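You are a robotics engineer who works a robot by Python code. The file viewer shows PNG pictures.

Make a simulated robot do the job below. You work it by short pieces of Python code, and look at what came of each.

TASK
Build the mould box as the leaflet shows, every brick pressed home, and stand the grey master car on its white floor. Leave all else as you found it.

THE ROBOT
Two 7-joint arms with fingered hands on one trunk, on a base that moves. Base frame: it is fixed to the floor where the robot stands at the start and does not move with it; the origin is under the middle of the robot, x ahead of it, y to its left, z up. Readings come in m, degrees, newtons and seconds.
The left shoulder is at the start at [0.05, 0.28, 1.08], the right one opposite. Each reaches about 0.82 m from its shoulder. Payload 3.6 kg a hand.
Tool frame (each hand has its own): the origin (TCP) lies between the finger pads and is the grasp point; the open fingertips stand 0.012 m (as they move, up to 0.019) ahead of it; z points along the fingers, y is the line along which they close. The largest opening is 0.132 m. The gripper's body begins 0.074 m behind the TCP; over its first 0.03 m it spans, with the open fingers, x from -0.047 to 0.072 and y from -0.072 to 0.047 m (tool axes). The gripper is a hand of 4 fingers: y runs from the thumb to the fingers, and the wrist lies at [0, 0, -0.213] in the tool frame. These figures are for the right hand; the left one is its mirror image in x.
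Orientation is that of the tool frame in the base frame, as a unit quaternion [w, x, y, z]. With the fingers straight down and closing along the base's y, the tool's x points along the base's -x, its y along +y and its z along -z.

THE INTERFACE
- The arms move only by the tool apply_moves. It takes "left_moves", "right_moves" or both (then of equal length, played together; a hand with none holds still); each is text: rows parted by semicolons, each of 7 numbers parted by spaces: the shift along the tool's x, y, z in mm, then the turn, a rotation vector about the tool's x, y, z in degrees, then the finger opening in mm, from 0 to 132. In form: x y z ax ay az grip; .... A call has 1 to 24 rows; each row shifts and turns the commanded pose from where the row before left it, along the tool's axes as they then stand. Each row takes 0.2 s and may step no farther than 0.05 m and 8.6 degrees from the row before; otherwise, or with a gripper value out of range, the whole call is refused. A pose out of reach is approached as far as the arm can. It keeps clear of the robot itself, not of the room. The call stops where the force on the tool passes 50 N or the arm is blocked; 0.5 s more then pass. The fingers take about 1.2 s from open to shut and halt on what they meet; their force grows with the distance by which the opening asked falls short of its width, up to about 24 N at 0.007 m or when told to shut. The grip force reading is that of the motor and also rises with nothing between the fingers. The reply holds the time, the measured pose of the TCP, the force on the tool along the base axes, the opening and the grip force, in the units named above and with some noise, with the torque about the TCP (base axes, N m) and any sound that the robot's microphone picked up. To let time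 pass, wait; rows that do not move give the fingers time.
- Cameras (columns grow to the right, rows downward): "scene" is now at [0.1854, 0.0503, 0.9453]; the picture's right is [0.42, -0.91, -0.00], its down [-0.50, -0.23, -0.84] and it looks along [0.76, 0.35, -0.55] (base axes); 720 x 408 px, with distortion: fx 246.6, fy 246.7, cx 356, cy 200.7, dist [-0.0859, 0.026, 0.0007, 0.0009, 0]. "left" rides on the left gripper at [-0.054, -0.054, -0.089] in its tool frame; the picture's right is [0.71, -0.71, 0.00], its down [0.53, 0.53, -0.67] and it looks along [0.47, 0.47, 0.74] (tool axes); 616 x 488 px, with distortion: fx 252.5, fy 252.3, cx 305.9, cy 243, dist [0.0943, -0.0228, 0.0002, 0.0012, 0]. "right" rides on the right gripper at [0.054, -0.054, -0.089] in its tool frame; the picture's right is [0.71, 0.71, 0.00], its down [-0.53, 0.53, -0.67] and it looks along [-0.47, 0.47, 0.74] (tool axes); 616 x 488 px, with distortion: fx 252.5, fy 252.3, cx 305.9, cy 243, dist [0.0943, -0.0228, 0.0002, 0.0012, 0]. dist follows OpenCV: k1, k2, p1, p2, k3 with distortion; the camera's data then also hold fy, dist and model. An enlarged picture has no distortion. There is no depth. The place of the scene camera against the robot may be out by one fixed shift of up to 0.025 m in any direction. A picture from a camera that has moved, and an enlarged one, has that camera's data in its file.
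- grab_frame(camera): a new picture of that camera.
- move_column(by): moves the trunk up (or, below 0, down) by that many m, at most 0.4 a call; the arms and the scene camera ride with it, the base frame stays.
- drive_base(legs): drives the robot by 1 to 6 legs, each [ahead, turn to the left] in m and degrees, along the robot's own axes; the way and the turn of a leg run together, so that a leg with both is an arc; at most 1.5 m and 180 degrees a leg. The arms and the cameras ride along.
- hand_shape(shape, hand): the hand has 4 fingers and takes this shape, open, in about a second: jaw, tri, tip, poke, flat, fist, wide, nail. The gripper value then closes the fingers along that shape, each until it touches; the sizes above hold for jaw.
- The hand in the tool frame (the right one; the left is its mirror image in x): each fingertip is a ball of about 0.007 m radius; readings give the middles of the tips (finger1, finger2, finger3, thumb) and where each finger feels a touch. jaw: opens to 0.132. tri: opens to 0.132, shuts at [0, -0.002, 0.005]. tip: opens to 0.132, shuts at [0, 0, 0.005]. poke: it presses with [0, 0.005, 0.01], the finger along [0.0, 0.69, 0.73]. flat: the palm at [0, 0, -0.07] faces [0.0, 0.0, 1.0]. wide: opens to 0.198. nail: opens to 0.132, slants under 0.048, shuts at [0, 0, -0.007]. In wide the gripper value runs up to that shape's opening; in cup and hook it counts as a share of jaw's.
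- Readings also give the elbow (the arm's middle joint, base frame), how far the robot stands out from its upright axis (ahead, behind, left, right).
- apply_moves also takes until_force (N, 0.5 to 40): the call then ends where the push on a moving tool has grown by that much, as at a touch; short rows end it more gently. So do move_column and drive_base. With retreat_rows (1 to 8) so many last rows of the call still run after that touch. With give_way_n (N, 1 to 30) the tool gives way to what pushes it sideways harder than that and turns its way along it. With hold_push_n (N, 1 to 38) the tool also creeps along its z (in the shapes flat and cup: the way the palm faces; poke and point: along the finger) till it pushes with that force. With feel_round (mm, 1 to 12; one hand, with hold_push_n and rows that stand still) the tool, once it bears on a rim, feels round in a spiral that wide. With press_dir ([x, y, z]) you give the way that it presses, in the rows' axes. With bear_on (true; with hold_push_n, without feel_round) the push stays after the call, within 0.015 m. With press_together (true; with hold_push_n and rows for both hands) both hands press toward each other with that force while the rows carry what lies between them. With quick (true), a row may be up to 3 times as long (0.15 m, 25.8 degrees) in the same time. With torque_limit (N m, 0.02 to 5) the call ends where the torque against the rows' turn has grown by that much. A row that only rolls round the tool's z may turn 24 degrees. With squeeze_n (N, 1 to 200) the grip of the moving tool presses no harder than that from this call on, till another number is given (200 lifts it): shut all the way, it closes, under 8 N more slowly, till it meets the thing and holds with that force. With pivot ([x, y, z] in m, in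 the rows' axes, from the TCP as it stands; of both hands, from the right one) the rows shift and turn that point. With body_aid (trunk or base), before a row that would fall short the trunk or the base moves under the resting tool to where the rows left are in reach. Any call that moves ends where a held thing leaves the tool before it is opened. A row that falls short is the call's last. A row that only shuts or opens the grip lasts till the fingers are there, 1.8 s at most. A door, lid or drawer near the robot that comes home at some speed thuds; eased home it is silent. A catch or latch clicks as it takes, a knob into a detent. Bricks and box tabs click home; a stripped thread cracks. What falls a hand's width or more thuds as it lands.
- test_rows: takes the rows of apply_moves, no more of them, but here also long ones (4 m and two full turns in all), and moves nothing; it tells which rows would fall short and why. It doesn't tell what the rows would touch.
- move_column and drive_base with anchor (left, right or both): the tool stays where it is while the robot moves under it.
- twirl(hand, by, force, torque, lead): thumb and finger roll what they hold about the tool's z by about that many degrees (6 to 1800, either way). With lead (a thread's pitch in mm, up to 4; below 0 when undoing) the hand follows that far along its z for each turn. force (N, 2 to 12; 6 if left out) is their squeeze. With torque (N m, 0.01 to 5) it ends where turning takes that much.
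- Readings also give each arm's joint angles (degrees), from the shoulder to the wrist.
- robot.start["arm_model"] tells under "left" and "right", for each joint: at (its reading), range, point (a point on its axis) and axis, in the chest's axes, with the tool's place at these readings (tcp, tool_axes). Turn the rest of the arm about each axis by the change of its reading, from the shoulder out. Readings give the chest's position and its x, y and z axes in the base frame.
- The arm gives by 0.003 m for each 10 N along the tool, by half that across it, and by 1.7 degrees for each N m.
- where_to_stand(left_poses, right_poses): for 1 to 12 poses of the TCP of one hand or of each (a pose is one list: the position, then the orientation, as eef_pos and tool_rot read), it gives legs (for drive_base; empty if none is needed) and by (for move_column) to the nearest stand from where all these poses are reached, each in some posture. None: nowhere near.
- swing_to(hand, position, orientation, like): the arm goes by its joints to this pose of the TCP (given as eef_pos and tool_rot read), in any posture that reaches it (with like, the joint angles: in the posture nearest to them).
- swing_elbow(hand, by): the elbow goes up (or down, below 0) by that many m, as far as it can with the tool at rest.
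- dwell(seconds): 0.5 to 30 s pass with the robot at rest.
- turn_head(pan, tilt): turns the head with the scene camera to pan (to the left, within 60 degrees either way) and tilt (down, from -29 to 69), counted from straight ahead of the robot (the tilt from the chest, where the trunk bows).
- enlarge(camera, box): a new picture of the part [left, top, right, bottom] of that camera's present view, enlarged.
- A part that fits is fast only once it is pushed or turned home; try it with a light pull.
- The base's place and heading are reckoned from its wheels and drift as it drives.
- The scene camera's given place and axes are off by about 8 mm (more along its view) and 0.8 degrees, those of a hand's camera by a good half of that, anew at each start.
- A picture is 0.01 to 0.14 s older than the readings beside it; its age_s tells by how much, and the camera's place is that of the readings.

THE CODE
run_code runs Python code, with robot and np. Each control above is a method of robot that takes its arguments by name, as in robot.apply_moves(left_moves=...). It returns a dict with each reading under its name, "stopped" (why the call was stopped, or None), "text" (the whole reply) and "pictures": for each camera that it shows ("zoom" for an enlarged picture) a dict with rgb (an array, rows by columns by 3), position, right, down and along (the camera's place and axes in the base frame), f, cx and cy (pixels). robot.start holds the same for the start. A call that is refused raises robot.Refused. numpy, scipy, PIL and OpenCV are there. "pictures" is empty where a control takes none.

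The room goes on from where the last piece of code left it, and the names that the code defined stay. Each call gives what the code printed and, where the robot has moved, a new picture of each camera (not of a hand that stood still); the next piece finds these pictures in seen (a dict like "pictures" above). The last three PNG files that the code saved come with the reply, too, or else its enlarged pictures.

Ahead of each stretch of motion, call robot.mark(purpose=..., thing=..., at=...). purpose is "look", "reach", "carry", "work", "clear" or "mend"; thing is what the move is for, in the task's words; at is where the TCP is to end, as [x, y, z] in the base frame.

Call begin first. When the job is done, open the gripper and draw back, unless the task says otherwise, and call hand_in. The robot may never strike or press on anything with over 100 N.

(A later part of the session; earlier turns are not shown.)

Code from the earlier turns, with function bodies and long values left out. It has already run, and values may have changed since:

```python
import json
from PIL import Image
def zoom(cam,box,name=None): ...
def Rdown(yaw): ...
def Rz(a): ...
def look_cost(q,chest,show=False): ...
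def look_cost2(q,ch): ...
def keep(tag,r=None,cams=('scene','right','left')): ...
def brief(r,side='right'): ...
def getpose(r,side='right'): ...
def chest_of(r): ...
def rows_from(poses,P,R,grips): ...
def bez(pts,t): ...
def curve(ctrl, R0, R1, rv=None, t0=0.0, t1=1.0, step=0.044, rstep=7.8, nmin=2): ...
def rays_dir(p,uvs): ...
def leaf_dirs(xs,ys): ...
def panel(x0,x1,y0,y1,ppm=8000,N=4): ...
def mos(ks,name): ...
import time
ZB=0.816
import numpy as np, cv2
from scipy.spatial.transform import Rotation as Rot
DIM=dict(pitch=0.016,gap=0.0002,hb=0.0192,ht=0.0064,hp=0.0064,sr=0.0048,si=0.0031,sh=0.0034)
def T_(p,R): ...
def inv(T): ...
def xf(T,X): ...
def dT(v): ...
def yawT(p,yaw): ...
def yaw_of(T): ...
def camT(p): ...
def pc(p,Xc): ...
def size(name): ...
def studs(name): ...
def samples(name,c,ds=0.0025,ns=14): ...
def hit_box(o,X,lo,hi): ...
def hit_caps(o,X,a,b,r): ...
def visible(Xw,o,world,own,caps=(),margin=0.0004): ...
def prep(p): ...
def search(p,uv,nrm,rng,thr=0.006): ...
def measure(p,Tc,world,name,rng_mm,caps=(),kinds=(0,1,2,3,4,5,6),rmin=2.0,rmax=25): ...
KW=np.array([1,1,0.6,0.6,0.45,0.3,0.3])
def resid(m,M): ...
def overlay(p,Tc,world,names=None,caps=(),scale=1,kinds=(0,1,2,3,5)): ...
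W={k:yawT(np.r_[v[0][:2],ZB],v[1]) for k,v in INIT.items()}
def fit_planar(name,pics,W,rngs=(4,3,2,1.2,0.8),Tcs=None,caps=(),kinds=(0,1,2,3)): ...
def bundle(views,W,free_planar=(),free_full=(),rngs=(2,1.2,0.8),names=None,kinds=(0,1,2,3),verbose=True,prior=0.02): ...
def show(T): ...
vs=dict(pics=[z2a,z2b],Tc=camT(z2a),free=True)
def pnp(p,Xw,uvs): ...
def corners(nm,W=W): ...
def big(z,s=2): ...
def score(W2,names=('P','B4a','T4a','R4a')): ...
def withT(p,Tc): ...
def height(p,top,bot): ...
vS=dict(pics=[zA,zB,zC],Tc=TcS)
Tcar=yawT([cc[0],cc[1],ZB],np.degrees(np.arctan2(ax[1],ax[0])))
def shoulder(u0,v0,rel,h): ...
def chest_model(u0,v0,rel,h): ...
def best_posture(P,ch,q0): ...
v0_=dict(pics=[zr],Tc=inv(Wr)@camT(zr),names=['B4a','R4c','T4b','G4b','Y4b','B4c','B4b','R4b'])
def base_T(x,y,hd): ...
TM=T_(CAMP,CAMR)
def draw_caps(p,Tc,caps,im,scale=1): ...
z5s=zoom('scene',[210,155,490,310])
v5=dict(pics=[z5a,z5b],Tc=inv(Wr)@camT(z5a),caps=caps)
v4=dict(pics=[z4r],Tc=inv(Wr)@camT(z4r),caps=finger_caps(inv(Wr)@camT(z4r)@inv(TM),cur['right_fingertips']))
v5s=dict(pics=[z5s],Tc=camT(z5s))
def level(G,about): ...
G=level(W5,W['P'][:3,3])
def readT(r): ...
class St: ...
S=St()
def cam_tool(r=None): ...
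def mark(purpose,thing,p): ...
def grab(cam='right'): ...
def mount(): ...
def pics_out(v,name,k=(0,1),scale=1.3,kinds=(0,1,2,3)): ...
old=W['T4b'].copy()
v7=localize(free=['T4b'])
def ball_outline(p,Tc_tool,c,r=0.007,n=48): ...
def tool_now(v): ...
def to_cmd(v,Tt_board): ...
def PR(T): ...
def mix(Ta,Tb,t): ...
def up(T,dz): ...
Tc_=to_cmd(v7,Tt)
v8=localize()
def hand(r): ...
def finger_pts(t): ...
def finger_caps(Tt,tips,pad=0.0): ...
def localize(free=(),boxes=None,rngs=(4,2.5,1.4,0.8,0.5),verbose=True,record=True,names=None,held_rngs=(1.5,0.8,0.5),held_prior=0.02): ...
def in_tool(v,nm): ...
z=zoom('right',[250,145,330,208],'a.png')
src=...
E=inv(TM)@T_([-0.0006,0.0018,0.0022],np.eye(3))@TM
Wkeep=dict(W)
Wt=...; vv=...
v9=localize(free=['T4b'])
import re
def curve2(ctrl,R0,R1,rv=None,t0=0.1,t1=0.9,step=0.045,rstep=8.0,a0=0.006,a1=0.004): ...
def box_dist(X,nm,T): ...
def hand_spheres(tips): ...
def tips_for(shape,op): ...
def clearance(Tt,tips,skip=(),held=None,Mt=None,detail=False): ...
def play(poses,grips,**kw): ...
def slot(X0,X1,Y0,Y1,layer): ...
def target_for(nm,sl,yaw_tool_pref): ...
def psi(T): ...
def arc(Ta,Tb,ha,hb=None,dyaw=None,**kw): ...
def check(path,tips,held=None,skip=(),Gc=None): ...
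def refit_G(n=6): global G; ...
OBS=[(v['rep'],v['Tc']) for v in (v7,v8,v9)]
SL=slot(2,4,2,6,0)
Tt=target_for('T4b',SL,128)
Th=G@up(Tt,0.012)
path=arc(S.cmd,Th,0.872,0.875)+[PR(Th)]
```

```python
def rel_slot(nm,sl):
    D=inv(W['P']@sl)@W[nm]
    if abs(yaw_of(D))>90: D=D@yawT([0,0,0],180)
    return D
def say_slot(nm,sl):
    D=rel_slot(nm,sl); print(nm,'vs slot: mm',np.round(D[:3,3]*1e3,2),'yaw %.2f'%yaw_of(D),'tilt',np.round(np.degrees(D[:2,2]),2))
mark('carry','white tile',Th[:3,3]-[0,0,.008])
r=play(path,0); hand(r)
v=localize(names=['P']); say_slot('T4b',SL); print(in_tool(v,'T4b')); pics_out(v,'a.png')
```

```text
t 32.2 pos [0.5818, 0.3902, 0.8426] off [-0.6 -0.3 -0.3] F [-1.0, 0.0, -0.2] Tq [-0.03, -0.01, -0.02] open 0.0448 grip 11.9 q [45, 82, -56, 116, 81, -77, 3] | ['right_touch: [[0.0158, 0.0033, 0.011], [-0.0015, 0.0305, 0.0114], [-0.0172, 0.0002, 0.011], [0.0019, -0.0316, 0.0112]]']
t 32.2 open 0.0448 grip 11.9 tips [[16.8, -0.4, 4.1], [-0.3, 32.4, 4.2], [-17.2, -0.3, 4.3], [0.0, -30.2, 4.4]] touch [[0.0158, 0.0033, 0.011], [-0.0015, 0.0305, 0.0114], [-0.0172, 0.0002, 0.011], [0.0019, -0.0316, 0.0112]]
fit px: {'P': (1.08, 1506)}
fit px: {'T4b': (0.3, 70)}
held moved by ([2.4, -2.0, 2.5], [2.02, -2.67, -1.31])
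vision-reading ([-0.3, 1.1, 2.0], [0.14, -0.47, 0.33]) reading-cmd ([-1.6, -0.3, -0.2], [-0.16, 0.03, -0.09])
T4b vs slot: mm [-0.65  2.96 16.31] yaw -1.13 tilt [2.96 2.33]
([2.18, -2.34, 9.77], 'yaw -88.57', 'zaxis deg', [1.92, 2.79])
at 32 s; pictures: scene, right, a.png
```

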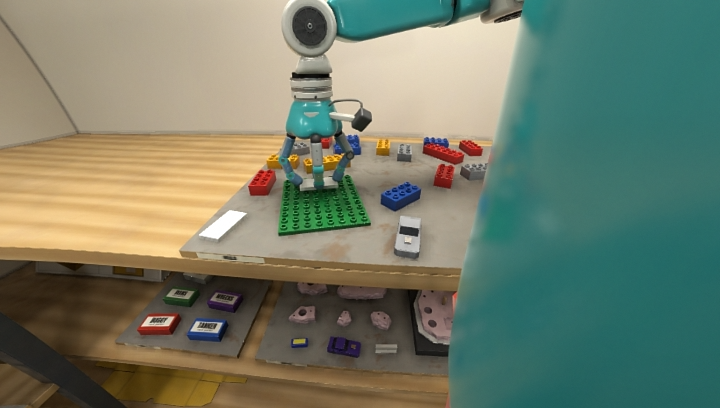

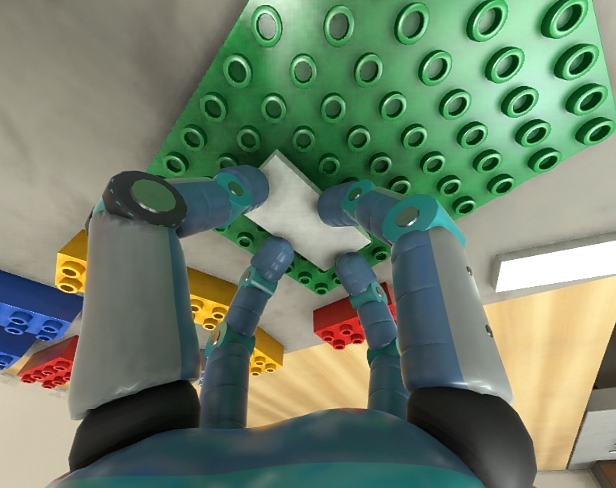

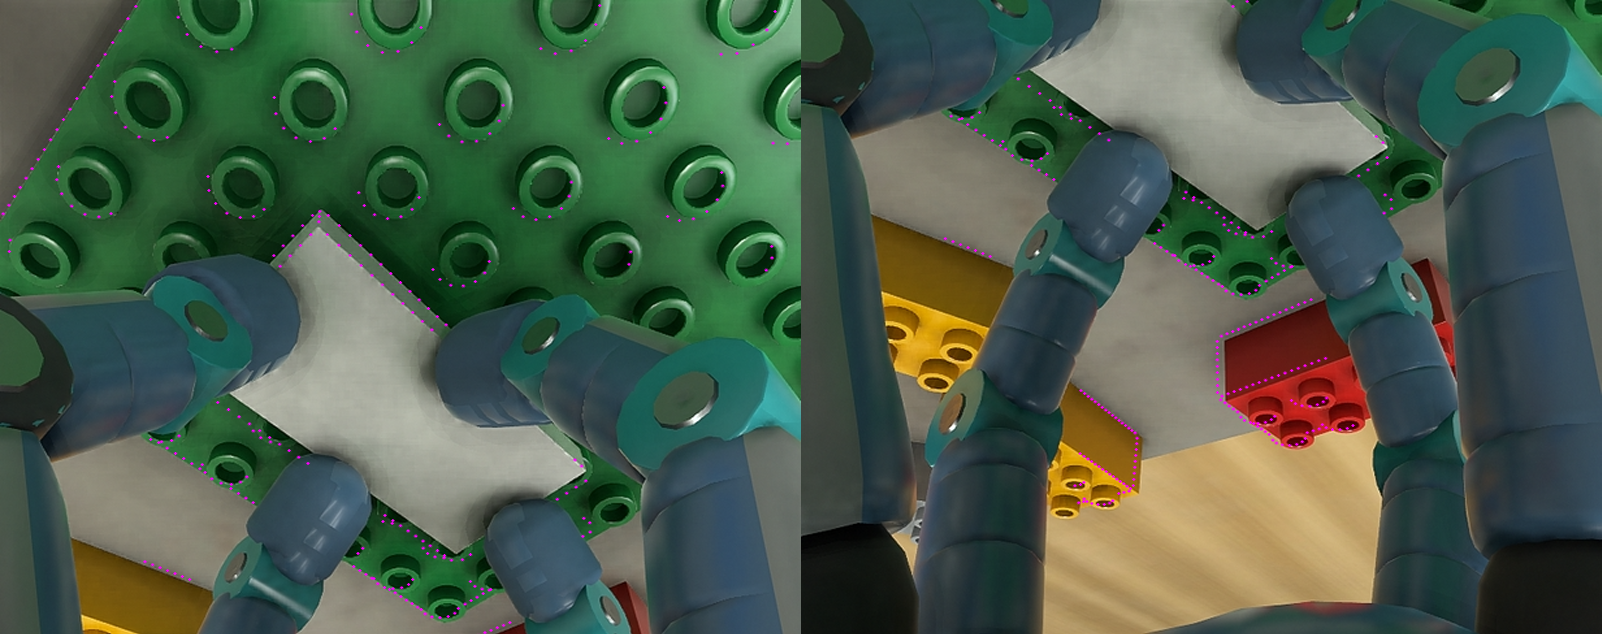

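```python
src3='''
def tensor(p,sig):
    key='_t%.1f'%sig
    if key not in p:
        g=prep(p); gx=cv2.Sobel(g,cv2.CV_32F,1,0,ksize=3)/8; gy=cv2.Sobel(g,cv2.CV_32F,0,1,ksize=3)/8
        a,b,c=(gx*gx).sum(2),(gx*gy).sum(2),(gy*gy).sum(2); m=np.sqrt(a+c)+1e-9
        w=np.minimum(m,0.03)/0.03/(m*m)
        p[key]=cv2.GaussianBlur(np.stack([a*w,b*w,c*w],-1),(0,0),sig)
    return p[key]
def coarse(pics,Tc,W,names,caps,span,step,yaws=(0,),about=None,kinds=(0,1,2,3,4,6),nmax=500):
    """best rigid shift (board frame) of the named parts so that their edges meet the picture's edges"""
    ax=[np.arange(-s,s+1e-6,step)*1e-3 for s in span]; D=np.stack(np.meshgrid(*ax,indexing='ij'),-1).reshape(-1,3)
    sc=np.zeros((len(yaws),len(D))); Ti=inv(Tc); tot=0
    for p in pics:
        Xs=[];Ns=[];Ws=[]
        for nm in names:
            T=W[nm]; X,Tn,K=samples(nm,xf(inv(T),Tc[:3,3])); m=np.isin(K,kinds); Xw=xf(T,X[m]); Tw=Tn[m]@T[:3,:3].T; K=K[m]; Xc=xf(Ti,Xw)
            ok=(Xc[:,2]>0.02)&(np.hypot(Xc[:,0],Xc[:,1])<2*Xc[:,2])
            if not ok.any(): continue
            Xw,Tw,K,Xc=Xw[ok],Tw[ok],K[ok],Xc[ok]; uv=pc(p,Xc); H,Wd=p['rgb'].shape[:2]; ok=(uv[:,0]>10)&(uv[:,0]<Wd-10)&(uv[:,1]>10)&(uv[:,1]<H-10)
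            if not ok.any(): continue
            Xw,Tw,K,uv=Xw[ok],Tw[ok],K[ok],uv[ok]; ok=visible(Xw,Tc[:3,3],W,nm,caps)
            if not ok.any(): continue
            Xw,Tw,K,uv=Xw[ok],Tw[ok],K[ok],uv[ok]; t=pc(p,xf(Ti,Xw+Tw*1e-4))-uv; t/=np.linalg.norm(t,axis=1)[:,None]
            Xs.append(Xw);Ns.append(np.stack([-t[:,1],t[:,0]],1));Ws.append(KW[K])
        if not Xs: continue
        X=np.vstack(Xs);N=np.vstack(Ns);w=np.concatenate(Ws)
        if len(X)>nmax: i=np.random.default_rng(0).choice(len(X),nmax,replace=False); w=w[i]*len(X)/nmax; X,N=X[i],N[i]
        ppm=p['f']/np.median(xf(Ti,X)[:,2])/1000; tt=tensor(p,float(np.clip(round(ppm*step*0.4*2)/2,1,5))); tot+=w.sum()
        for k,yw in enumerate(yaws):
            c=np.zeros(3) if about is None else about; Xr=(X-c)@Rot.from_euler('z',yw,degrees=True).as_matrix().T+c
            uv=pc(p,xf(Ti,(Xr[None]+D[:,None]).reshape(-1,3))).reshape(len(D),len(X),2).astype(np.float32)
            g=cv2.remap(tt,uv[...,0],uv[...,1],cv2.INTER_LINEAR)
            nn=g[...,0]*N[:,0]**2+2*g[...,1]*N[:,0]*N[:,1]+g[...,2]*N[:,1]**2
            sc[k]+=((nn-0.5*(g[...,0]+g[...,2]-nn))*w).sum(1)
    if tot==0: return np.eye(4),0
    k,i=np.unravel_index(sc.argmax(),sc.shape); c=np.zeros(3) if about is None else about
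    Rk=Rot.from_euler('z',yaws[k],degrees=True).as_matrix()
    return T_(c-Rk@c+D[i],Rk),sc[k,i]/tot
'''
open('vis3.py','w').write(src3); exec(src3)
def solve(v,free=(),span=(4,4,3),hspan=(2,2,2),hyaws=(-1.5,0,1.5),verbose=True,held_prior=0.02,fspan=(3,3,0)):
    pics=v['pics']
    def upd():
        v['caps']=finger_caps(v['Tc']@inv(mount()),v['tips'])
        if S.held: W[S.held]=v['Tc']@S.Mh
    upd(); fixed=[k for k in v['names'] if k not in free]
    D,s=coarse(pics,v['Tc'],W,fixed or v['names'],v['caps'],span,1.0); v['Tc']=inv(D)@v['Tc']; upd()
    if free and fixed:
        u=dict(v,names=fixed); bundle([u],W,rngs=(1.2,0.7),kinds=(0,1,2,3,4,6),verbose=False); v['Tc']=u['Tc']; upd()
        for k in free:
            D2,s2=coarse(pics[:2],v['Tc'],W,[k],v['caps'],fspan,0.6,yaws=(-3,-1.5,0,1.5,3),about=W[k][:3,3]); W[k]=D2@W[k]
    ms,A,idx=bundle([v],W,free_planar=free,rngs=(1.2,0.7,0.45),kinds=(0,1,2,3,4,6),verbose=verbose); upd(); v['ms']=ms
    if S.held:
        old=S.Mh; D2,s2=coarse(pics[:2],v['Tc'],W,[S.held],v['caps'],hspan,0.6,yaws=hyaws,about=W[S.held][:3,3]); W[S.held]=D2@W[S.held]
        vh=dict(pics=pics[:2],Tc=v['Tc'],caps=v['caps'],free=False,names=[S.held])
        v['mh']=bundle([vh],W,free_full=[S.held],rngs=(1.5,0.8,0.45),kinds=(0,1,2,3,4,6),verbose=verbose,prior=held_prior)[0]
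        S.Mh=inv(v['Tc'])@W[S.held]
        if verbose: print('held moved by',show(inv(old)@S.Mh))
    rep=v['rep']
    if verbose: print('vision-reading',show(T_((v['Tc']@inv(mount()))[:3,3]-(inv(G)@rep@inv(TM))[:3,3],v['Tc'][:3,:3]@(inv(G)@rep@E)[:3,:3].T)),'reading-cmd',show(T_((rep@inv(TM))[:3,3]-S.cmd[:3,3],(rep@inv(TM))[:3,:3]@S.cmd[:3,:3].T)))
    return v
def localize(free=(),boxes=None,record=True,names=None,**kw):
    full=grab('right'); rep=camT(full)
    boxes=boxes or [[170,70,440,284],[170,190,440,404],[0,0,330,260],[290,0,616,260]]
    v=dict(pics=[zoom('right',b) for b in boxes],Tc=inv(G)@rep@E,rep=rep,full=full,names=[k for k in (names or W) if k!=S.held],tips=S.r['right_fingertips'])
    solve(v,free,**kw)
    if record: OBS.append((rep,v['Tc'].copy()))
    return v
OBS.pop()
S.Mh=inv(mount())@T_([0,0,0.017],Rz(-90)@np.diag([1.,-1,-1]))
v['Tc']=inv(G)@v['rep']@E; v['tips']=S.r['right_fingertips']; v['names']=[k for k in W if k!='T4b']
t=time.time(); solve(v,hspan=(3,3,3),hyaws=(-3,-1.5,0,1.5,3)); print(time.time()-t); say_slot('T4b',SL); print(in_tool(v,'T4b')); pics_out(v,'a.png')
zh=zoom('scene',[270,140,370,215]); Image.fromarray(big(zh)).save('c.png')
```

```text
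fit px: {'Y6': (0.09, 14), 'P': (0.51, 1795), 'R4a': (0.34, 138), 'Y4a': (0.42, 82), 'T4a': (0.56, 42)}
fit px: {'T4b': (0.12, 70)}
held moved by ([1.6, -0.9, 2.6], [-0.24, 0.83, 0.21])
vision-reading ([1.3, 1.7, -0.0], [0.4, -0.17, 0.02]) reading-cmd ([-1.6, -0.3, -0.2], [-0.16, 0.03, -0.09])
6.294819593429565
T4b vs slot: mm [-0.32  0.13  9.62] yaw 0.22 tilt [-1.03  0.07]
([0.92, -1.6, 14.41], 'yaw -90.21', 'zaxis deg', [-0.25, -0.83])
at 32 s; pictures: a.png, c.png
```

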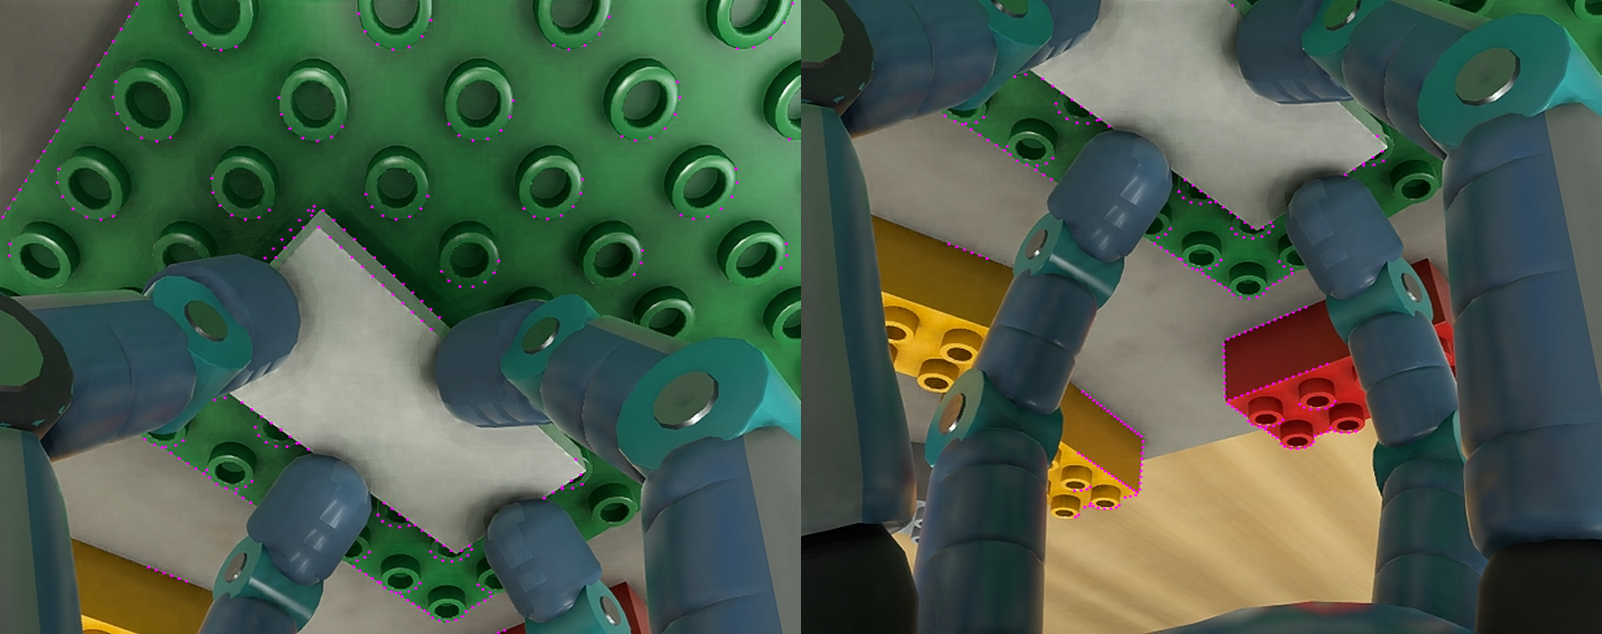

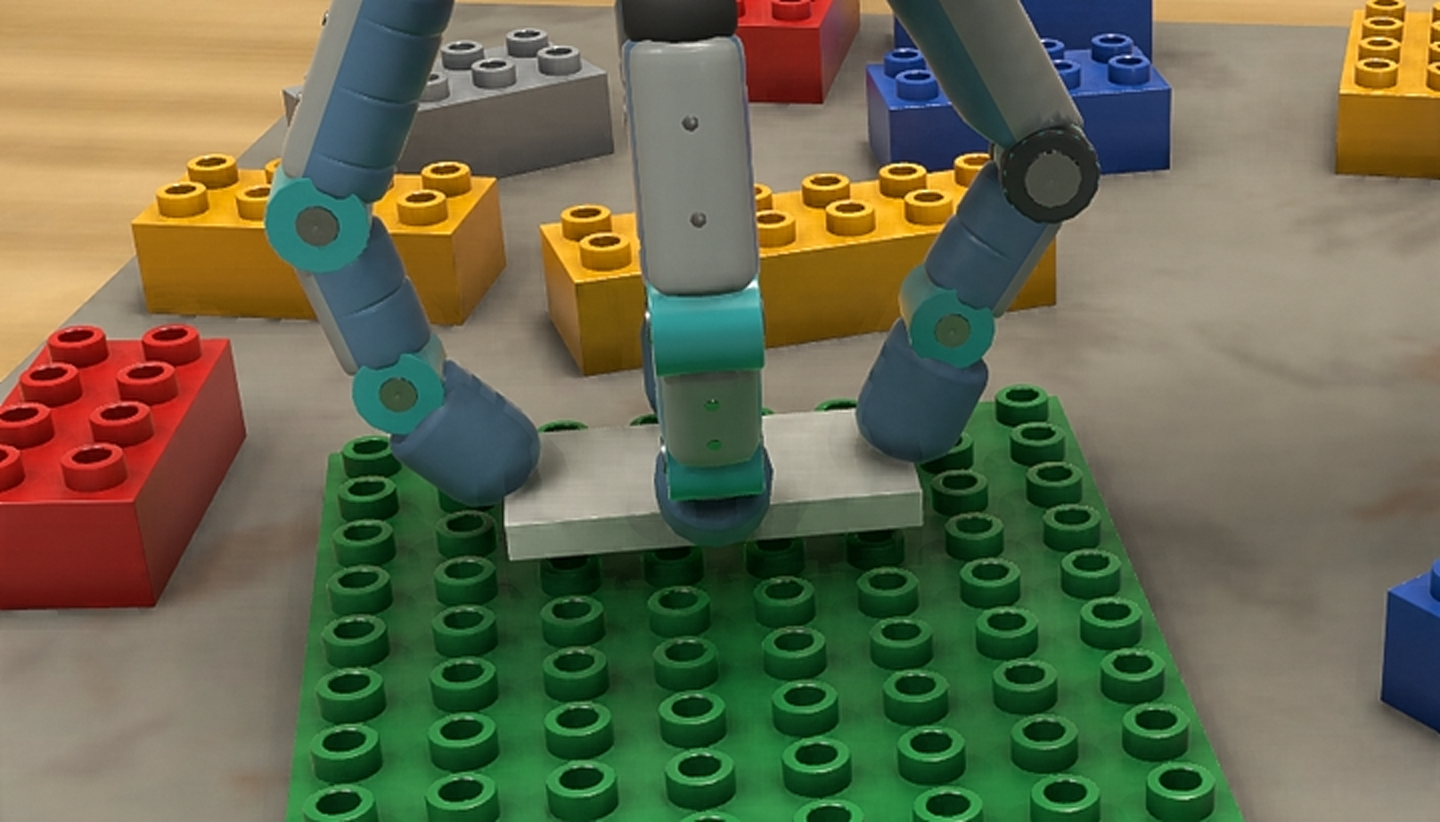

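```python
def finger_caps(Tt,tips,pad=0.0):
    caps=[]
    for t in tips:
        b,k1,k2,t=finger_pts(t); t2=t+(k2-t)*0.15
        for a,c,rr in [(b,k1,0.0095),(k1,k1,0.0115),(k1,k2,0.0088),(k2,k2,0.0095),(k2,t2,0.009)]: caps.append((xf(Tt,a),xf(Tt,c),rr+pad))
    caps.append((xf(Tt,np.array([0,0,-0.113])),xf(Tt,np.array([0,0,-0.112])),0.046))
    return caps
SC=St(); SC.corr=inv(camT(z5s))@v5s['Tc']; SC.D=v5s['Tc']@inv(camT(z5s))
def scene_view(center,caps,half=(50,34),fit=True,span=(3,3,2),names=None):
    full=grab('scene'); Tc=SC.D@camT(full); u,w_=pc(full,xf(inv(Tc),np.array([center])))[0]
    p=zoom('scene',[int(u-half[0]-10),int(w_-half[1]),int(u+half[0]+10),int(w_+half[1])])
    vv=dict(pics=[p],Tc=Tc,caps=[(a,b,r+0.002) for a,b,r in caps],names=names or [k for k in W if k!=S.held])
    if fit:
        D,s=coarse([p],vv['Tc'],W,vv['names'],vv['caps'],span,0.7); vv['Tc']=inv(D)@vv['Tc']
        bundle([vv],W,rngs=(1.2,0.7,.5),kinds=(0,1,2,3,4,6),verbose=False,prior=0.3); SC.D=vv['Tc']@inv(camT(p))
    return vv
def fit_held(v,sv_=None,hspan=(2,2,2),hyaws=(-1.5,0,1.5),prior=0.02,verbose=True):
    old=S.Mh; nm=S.held; W[nm]=v['Tc']@S.Mh
    D2,s2=coarse(v['pics'][:2],v['Tc'],W,[nm],v['caps'],hspan,0.6,yaws=hyaws,about=W[nm][:3,3]); W[nm]=D2@W[nm]
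    vs_=[dict(pics=v['pics'][:2],Tc=v['Tc'],caps=v['caps'],free=False,names=[nm])]
    if sv_: vs_.append(dict(sv_,free=False,names=[nm]))
    v['mh']=bundle(vs_,W,free_full=[nm],rngs=(1.5,0.8,0.45),kinds=(0,1,2,3,4,6),verbose=verbose,prior=prior)[0]
    S.Mh=inv(v['Tc'])@W[nm]
    if verbose: print('held moved by',show(inv(old)@S.Mh))
v['caps']=finger_caps(tool_now(v),v['tips'])
S.Mh=inv(mount())@T_([0,0,0.0174],Rz(-90)@np.diag([1.,-1,-1])); W['T4b']=v['Tc']@S.Mh
sv_=scene_view(W['P'][:3,3]+[0,0,.01],v['caps'],span=(5,5,4))
fit_held(v,sv_,hspan=(1.8,1.8,.6)); say_slot('T4b',SL); print(in_tool(v,'T4b')); pics_out(v,'a.png'); pics_out(sv_,'b.png',k=(0,),scale=2)
```

```text
fit px: {'T4b': (0.14, 155)}
held moved by ([0.4, -0.3, 1.9], [0.64, -0.16, -0.41])
T4b vs slot: mm [ 0.91 -0.54  8.58] yaw -0.40 tilt [-0.04  0.96]
([0.25, -0.38, 15.46], 'yaw -89.59', 'zaxis deg', [0.64, 0.16])
at 32 s; pictures: a.png, b.png
```

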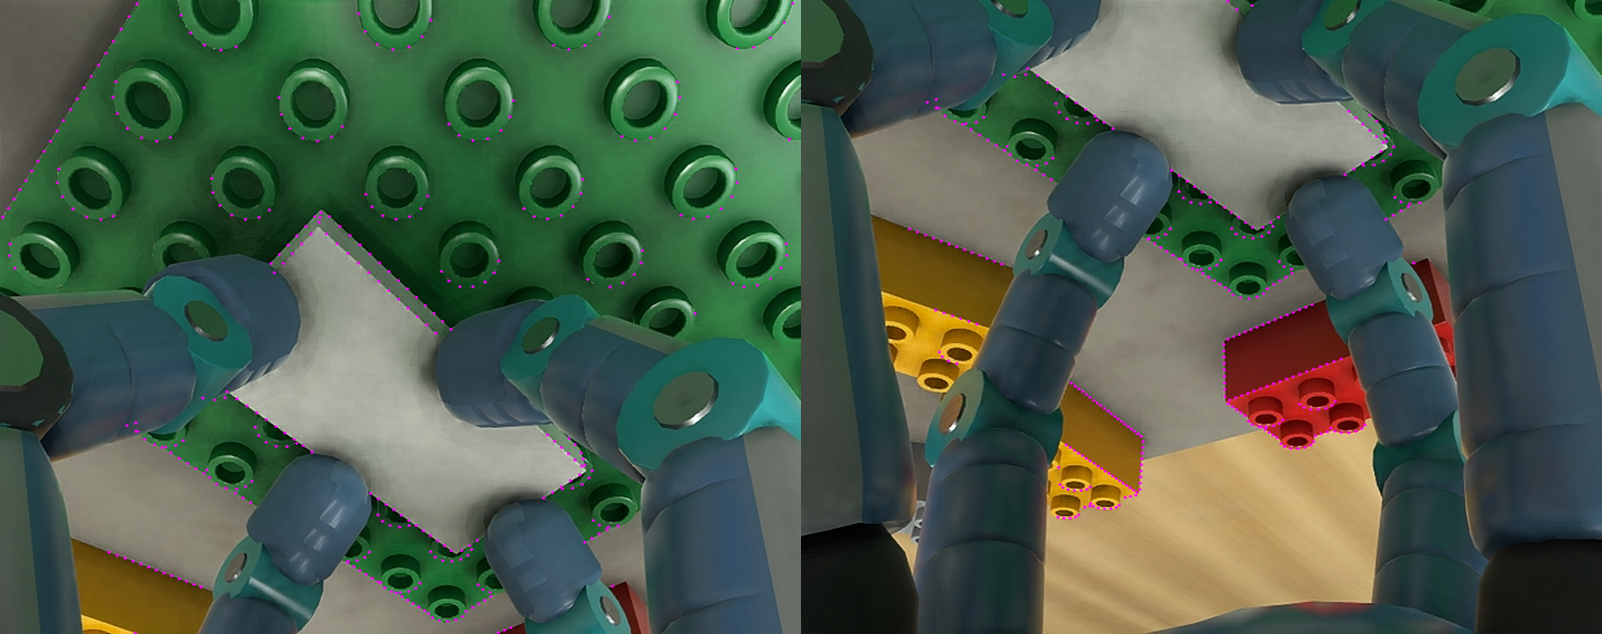

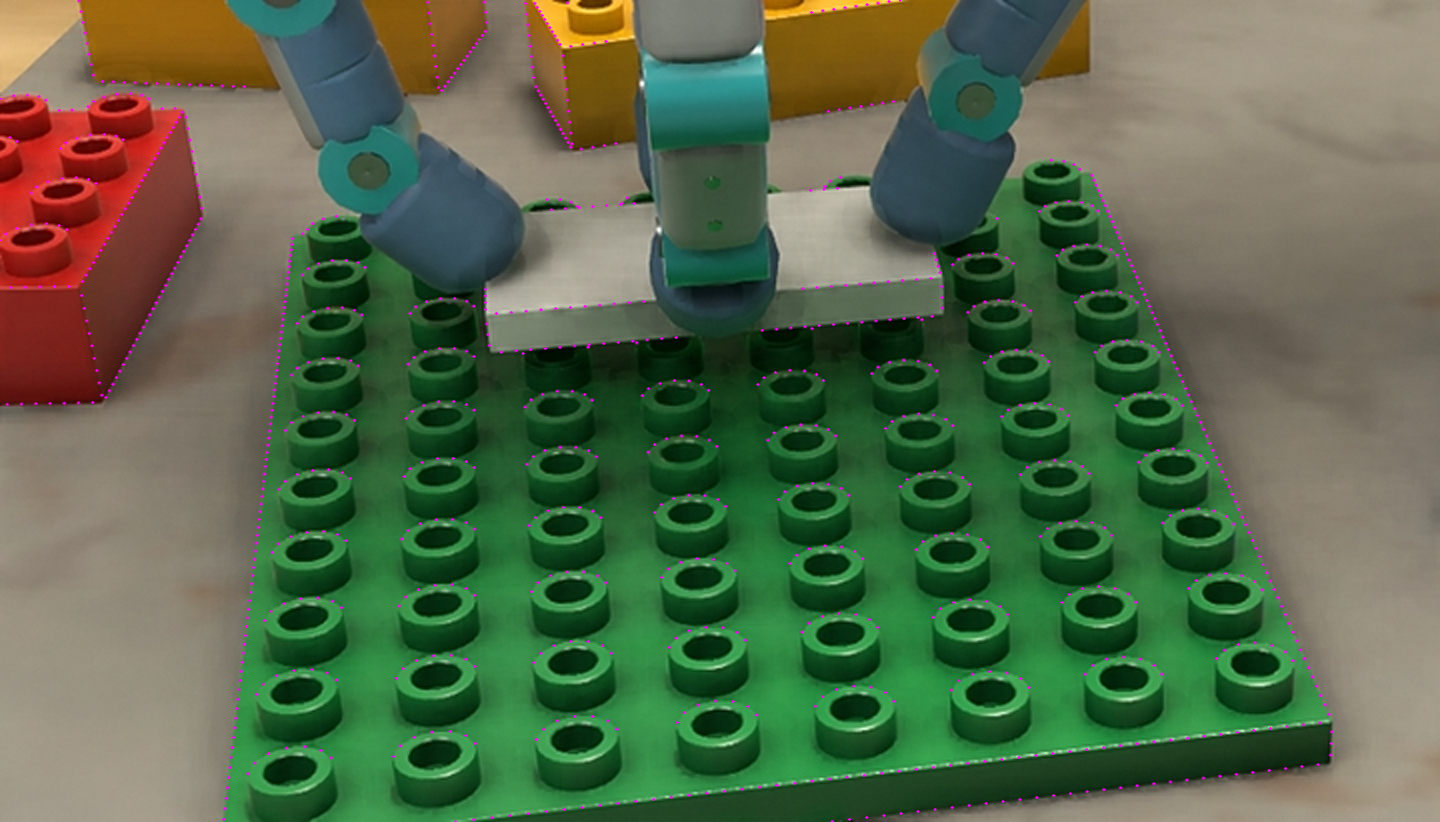

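```python
OBS.append((v['rep'],v['Tc'].copy()))
Tt=target_for('T4b',SL,128); Tc_=to_cmd(v,Tt); print(show(inv(S.cmd)@Tc_))
mark('work','white tile',Tc_[:3,3])
r=play([PR(up(Tc_,dz)) for dz in (0.0065,0.0045,0.003,0.0015,0.0,-0.0015)],0,until_force=5); hand(r)
def look_held(verbose=True,scene=True,**kw):
    nm=S.held; S.held=None; Th=W.pop(nm)
    full=grab('right'); rep=camT(full)
    boxes=[[170,70,440,284],[170,190,440,404],[0,0,330,260],[290,0,616,260]]
    v=dict(pics=[zoom('right',b) for b in boxes],Tc=inv(G)@rep@E,rep=rep,full=full,names=list(W),tips=S.r['right_fingertips'])
    S.held=nm; W[nm]=v['Tc']@S.Mh
    def upd(): v['caps']=finger_caps(tool_now(v),v['tips']); W[nm]=v['Tc']@S.Mh
    near=[k for k in v['names'] if k=='P' or k in BUILT]; upd()
    D,s=coarse(v['pics'],v['Tc'],W,near,v['caps'],(4,4,2),1.0); v['Tc']=inv(D)@v['Tc']; upd()
    u=dict(v,names=near); bundle([u],W,rngs=(1.2,0.7,0.45),kinds=(0,1,2,3,4,6),verbose=verbose); v['Tc']=u['Tc']; upd()
    v['sv']=scene_view(W[nm][:3,3]*.6+W['P'][:3,3]*.4,v['caps'],names=near) if scene else None
    fit_held(v,v['sv'],verbose=verbose,**kw); OBS.append((rep,v['Tc'].copy()))
    if verbose: print('vision-cmd',show(T_((G@tool_now(v))[:3,3]-S.cmd[:3,3],(G@tool_now(v))[:3,:3]@S.cmd[:3,:3].T)),'in tool',in_tool(v,nm))
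    return v
def both_out(v,name='a.png'):
    a=overlay(v['pics'][0],v['Tc'],W,caps=v['caps'],scale=1.2,kinds=(0,1,2,3))
    if v.get('sv'):
        s=v['sv']; b=overlay(s['pics'][0],s['Tc'],W,caps=s['caps'],scale=a.shape[0]/s['pics'][0]['rgb'].shape[0],kinds=(0,1,2,3)); h=min(a.shape[0],b.shape[0]); a=np.hstack([a[:h],b[:h]])
    Image.fromarray(a).save(name)
BUILT={}
v=look_held(); say_slot('T4b',SL); both_out(v)
```

```text
([0.3, -0.9, 8.6], [0.04, 0.96, -0.4])
t 33.9 pos [0.5832, 0.3898, 0.8372] off [0.5 0.2 4.3] F [0.7, -0.9, 3.0] Tq [-0.02, -0.02, 0.01] open 0.0448 grip 12.6 q [44, 82, -56, 115, 82, -76, 1] | ['right_touch: [[0.0166, 0.0043, 0.0107], [-0.0016, 0.0306, 0.0106], [-0.016, -0.0001, 0.0113], [0.0028, -0.0326, 0.0109]]', "stopped in row 6 (right hand): the force on the tool changed by as much as was asked; the commanded pose now lies on the row's line, as far along as the tool got"]
t 33.9 open 0.0448 grip 12.6 tips [[16.8, -0.4, 4.1], [-0.3, 32.4, 4.2], [-17.2, -0.3, 4.3], [0.0, -30.2, 4.4]] touch [[0.0166, 0.0043, 0.0107], [-0.0016, 0.0306, 0.0106], [-0.016, -0.0001, 0.0113], [0.0028, -0.0326, 0.0109]]
fit px: {'P': (0.63, 1812)}
fit px: {'T4b': (0.19, 156)}
held moved by ([-0.1, 0.2, -0.3], [0.51, 0.19, 0.08])
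vision-cmd ([-0.4, 1.5, 0.4], [0.14, 0.1, -0.0]) in tool ([0.09, -0.31, 15.73], 'yaw -89.68', 'zaxis deg', [1.16, -0.02])
T4b vs slot: mm [ 0.18 -0.12  3.22] yaw 0.15 tilt [-0.26  0.27]
at 34 s; pictures: scene, right, a.png
```

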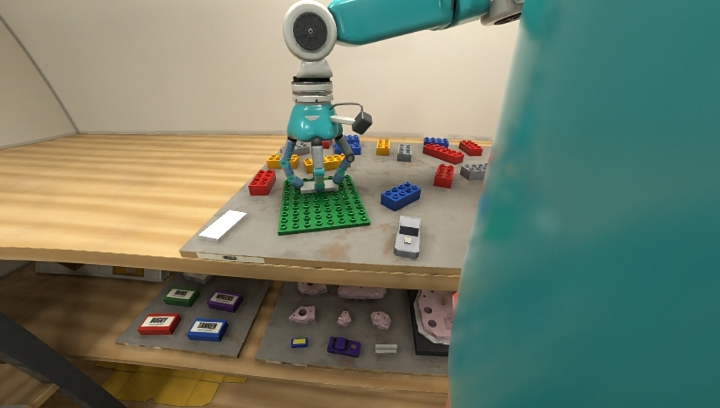

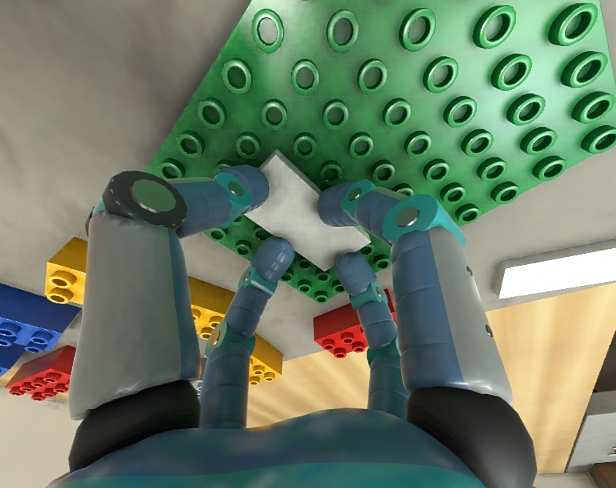

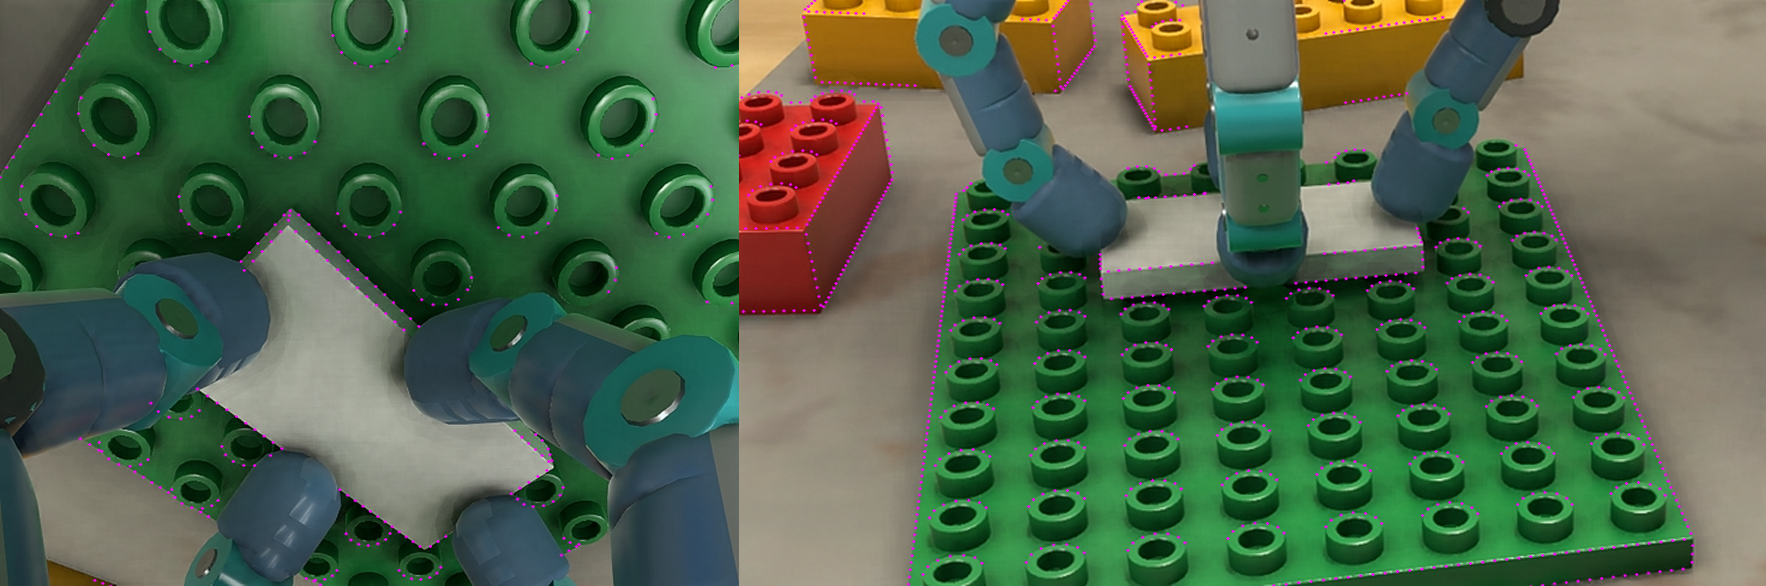

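```python
r=play([PR(S.cmd)]*6,0,hold_push_n=25); hand(r)
v=look_held(hspan=(1.2,1.2,3)); say_slot('T4b',SL); both_out(v)
```

```text
t 35.3 pos [0.583, 0.3895, 0.8345] off [ 0.3 -0.1 -2.7] F [2.4, -3.1, 25.6] Tq [-0.15, -0.07, 0.01] open 0.0453 grip 12.0 q [44, 81, -56, 115, 81, -76, 1] | ['right_mean force: [2.2, -2.76, 18.01]', 'right_touch: [[0.016, -0.0029, 0.0104], [-0.0009, 0.031, 0.011], [-0.0164, -0.0015, 0.0104], [0.0001, -0.0308, 0.0105]]', 'heard: click']
t 35.3 open 0.0453 grip 12.0 tips [[16.8, -0.4, 4.1], [-0.3, 32.4, 4.2], [-17.2, -0.3, 4.3], [0.0, -30.2, 4.4]] touch [[0.016, -0.0029, 0.0104], [-0.0009, 0.031, 0.011], [-0.0164, -0.0015, 0.0104], [0.0001, -0.0308, 0.0105]]
fit px: {'P': (0.45, 1839)}
fit px: {'T4b': (0.13, 140)}
held moved by ([0.2, -0.2, 0.7], [-0.76, -0.29, -0.06])
vision-cmd ([-0.5, 1.6, -1.0], [0.76, -0.45, -0.03]) in tool ([0.29, -0.53, 15.07], 'yaw -89.61', 'zaxis deg', [0.39, 0.26])
T4b vs slot: mm [ 0.14 -0.11 -0.2 ] yaw 0.06 tilt [-0.11  0.32]
at 35 s; pictures: scene, right, a.png
```

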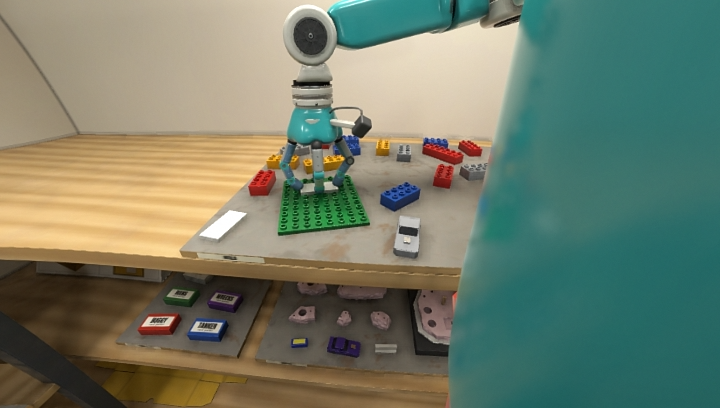

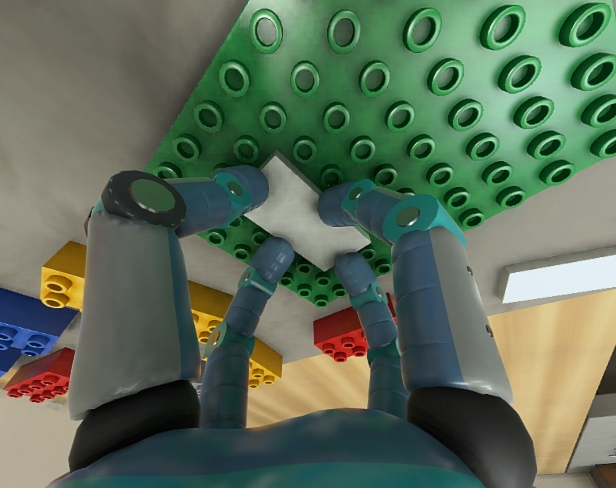

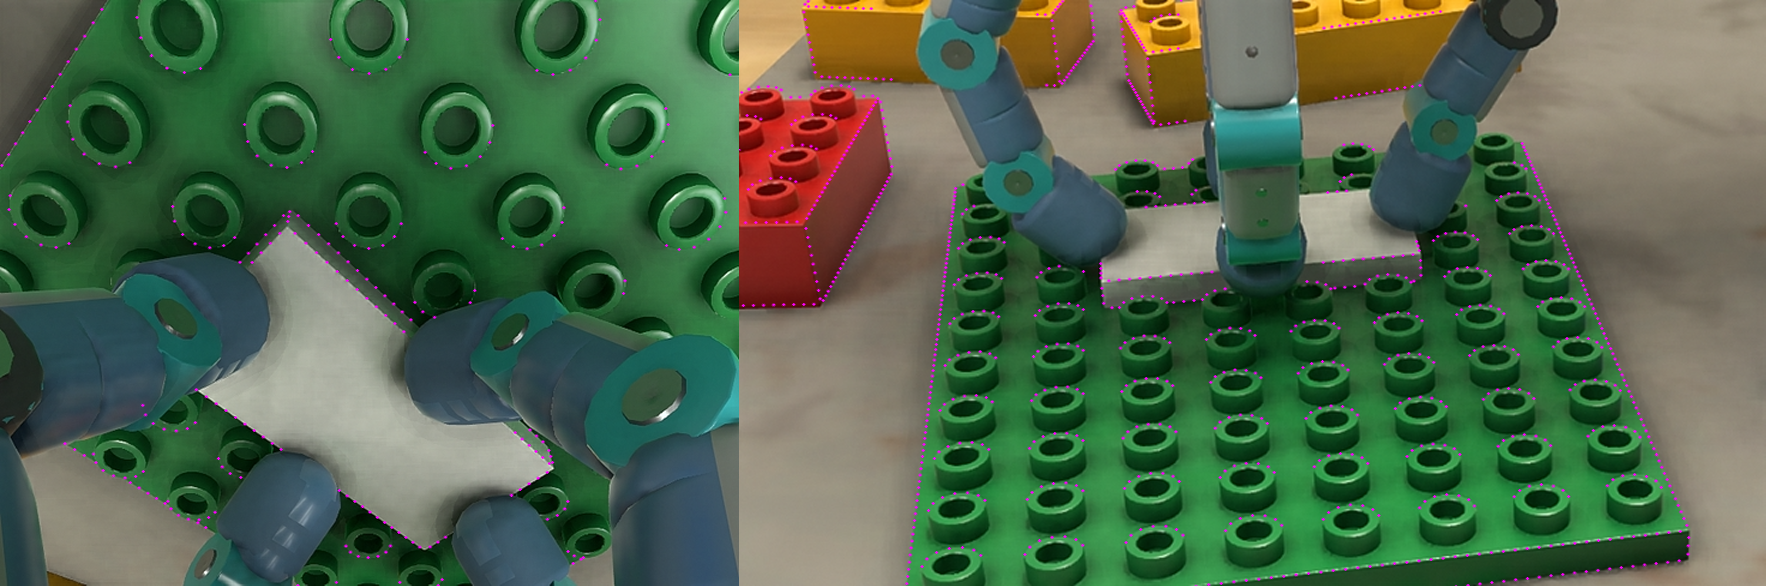

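```python
r=robot.dwell(seconds=0.5); S.r=r; print(r['right_eef_pos'],r['right_tool_rot'],r['right_mean force'],r['right_wrist_torque'],show(cam_tool()),show(S.cmd))
def seat(nm,sl):
    BUILT[nm]=sl; W[nm]=W['P']@sl; S.held=None
seat('T4b',SL); refit_G(3); print(show(G))
Tg=T_(W['T4c'][:3,3]+[0,0,0.012],Rdown(yaw_of(W['T4c'])+180)); print(psi(Tg),clearance(Tg,tips_for('jaw',76),skip=['T4c'],detail=True))
Th=G@up(Tg,0.03)
path=arc(S.cmd,Th,0.90,0.90); print(len(path),check(path,tips_for('jaw',76),skip=['T4b']))
print(robot.test_rows(right_moves=rows_from(path+[PR(up(Th,-.033))],*PR(S.cmd),[76]*(len(path)+1)))['text'])
```

```text
[0.583, 0.3895, 0.8344] [-0.003, -0.332, 0.943, 0.002] [2.69, -3.14, 24.86] [-0.1, -0.06, 0.0] ([583.7, 391.0, 833.0], [59.61, -169.31, -0.17]) ([582.7, 389.6, 834.5], [59.68, -168.9, 0.37])
([-9.1, -18.6, -3.7], [0.0, 0.0, 1.03])
94.94413231742148 [(16.4, 'R6b', 0), (50.7, 'R4d', 1), (68.0, 'B6b', 0)]
17 [(8.7, 'P'), (27.7, 'P'), (46.7, 'P'), (53.7, 'P'), (54.3, 'B4a'), (55.9, 'R4c'), (49.3, 'R4c'), (49.4, 'R4c'), (48.8, 'R6a'), (49.9, 'R6a'), (47.7, 'R4d'), (47.2, 'R4d'), (43.4, 'R4d'), (43.2, 'R6b'), (40.8, 'R6b'), (31.9, 'T4c'), (26.3, 'T4c')]
every row is in reach
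right fingertips at the last pose, as now bent (base frame): [[1.001, 0.064, 0.805], [1.014, 0.098, 0.805], [1.034, 0.068, 0.805], [1.021, 0.036, 0.805]]
at 36 s; pictures: scene
```

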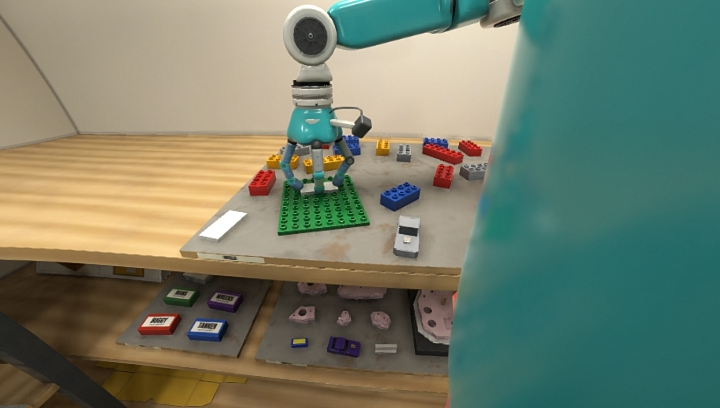

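```python
def test_cmd(n=3):
    out=[]; tips=np.array(S.r['right_fingertips'])
    for k in range(n):
        d=np.full(3,k/n); t=robot.test_rows(right_moves='%.3f %.3f %.3f 0 0 0 %.1f'%(*d,S.grip))['text']
        X=np.array(json.loads(re.search(r'\(base frame\): (\[\[.*\]\])',t).group(1)))
        out.append(X.mean(0)-S.cmd[:3,:3]@(tips.mean(0)+d*1e-3))
    return np.mean(out,0)
print(test_cmd(),S.cmd[:3,3]); print(robot.test_rows(right_moves='0 0 0 0 0 0 0')['text']); print(Th[:3,3],S.r['chest position'])
```

```text
[0.5818 0.3891 0.8229] [0.5827 0.3896 0.8345]
every row is in reach
right fingertips at the last pose, as now bent (base frame): [[0.569, 0.378, 0.819], [0.562, 0.414, 0.819], [0.595, 0.4, 0.818], [0.601, 0.366, 0.819]]
[1.0189 0.0672 0.8543] [0.1618, 0.0446, 1.1394]
at 36 s; pictures: scene
```

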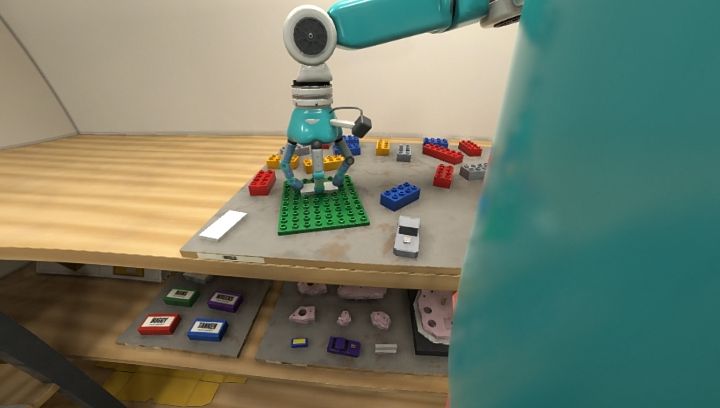

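```python
def release_rows(op,extra=0.0):
    """ease the push off, then open while starting to rise"""
    S.cmd[:3,3]=test_cmd(); zt=S.r['right_eef_pos'][2]; T=S.cmd.copy(); T[2,3]=zt
    return [PR(up(T,-0.001)),PR(up(T,0.0)),PR(up(T,0.002))],[S.grip,op,op],up(T,0.002)
p0,g0,Ts=release_rows(76)
mark('clear','white tile',Ts[:3,3]+[0,0,.02])
path=arc(Ts,Th,0.90,0.90)
r=play(p0+path[:2],g0+[76,76])
mark('reach','white tile',Th[:3,3]-[0,0,.03])
r=play(path[2:],76)
old=W['T4c'].copy(); v=localize(free=['T4c']); print(show(inv(old)@W['T4c']),in_tool(v,'T4c')); pics_out(v,'a.png')
```

```text
t 37.3 pos [0.588, 0.387, 0.8651] off [1.2 1.6 0.4] F [0.0, 0.8, -0.1] Tq [0.02, 0.0, 0.0] open 0.0762 grip 0.1 q [45, 85, -54, 117, 85, -78, 0] | []
t 41.6 pos [1.0199, 0.0663, 0.8526] off [ 1.  -0.9 -1.7] F [0.8, -0.5, -0.6] Tq [0.02, 0.01, -0.02] open 0.0762 grip 0.1 q [2, 104, -75, 45, 163, -60, -87] | []
fit px: {'T4c': (0.07, 327), 'R4d': (0.26, 17), 'R6b': (0.57, 255)}
vision-reading ([-2.2, -2.7, -0.2], [0.0, -0.06, 0.12]) reading-cmd ([1.0, -0.3, -1.0], [-0.1, -0.07, 0.14])
([0.1, -0.2, 0.0], [0.0, 0.0, 0.08]) ([-1.21, 2.9, 40.78], 'yaw -89.82', 'zaxis deg', [-0.12, -0.11])
at 42 s; pictures: scene, right, a.png
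```

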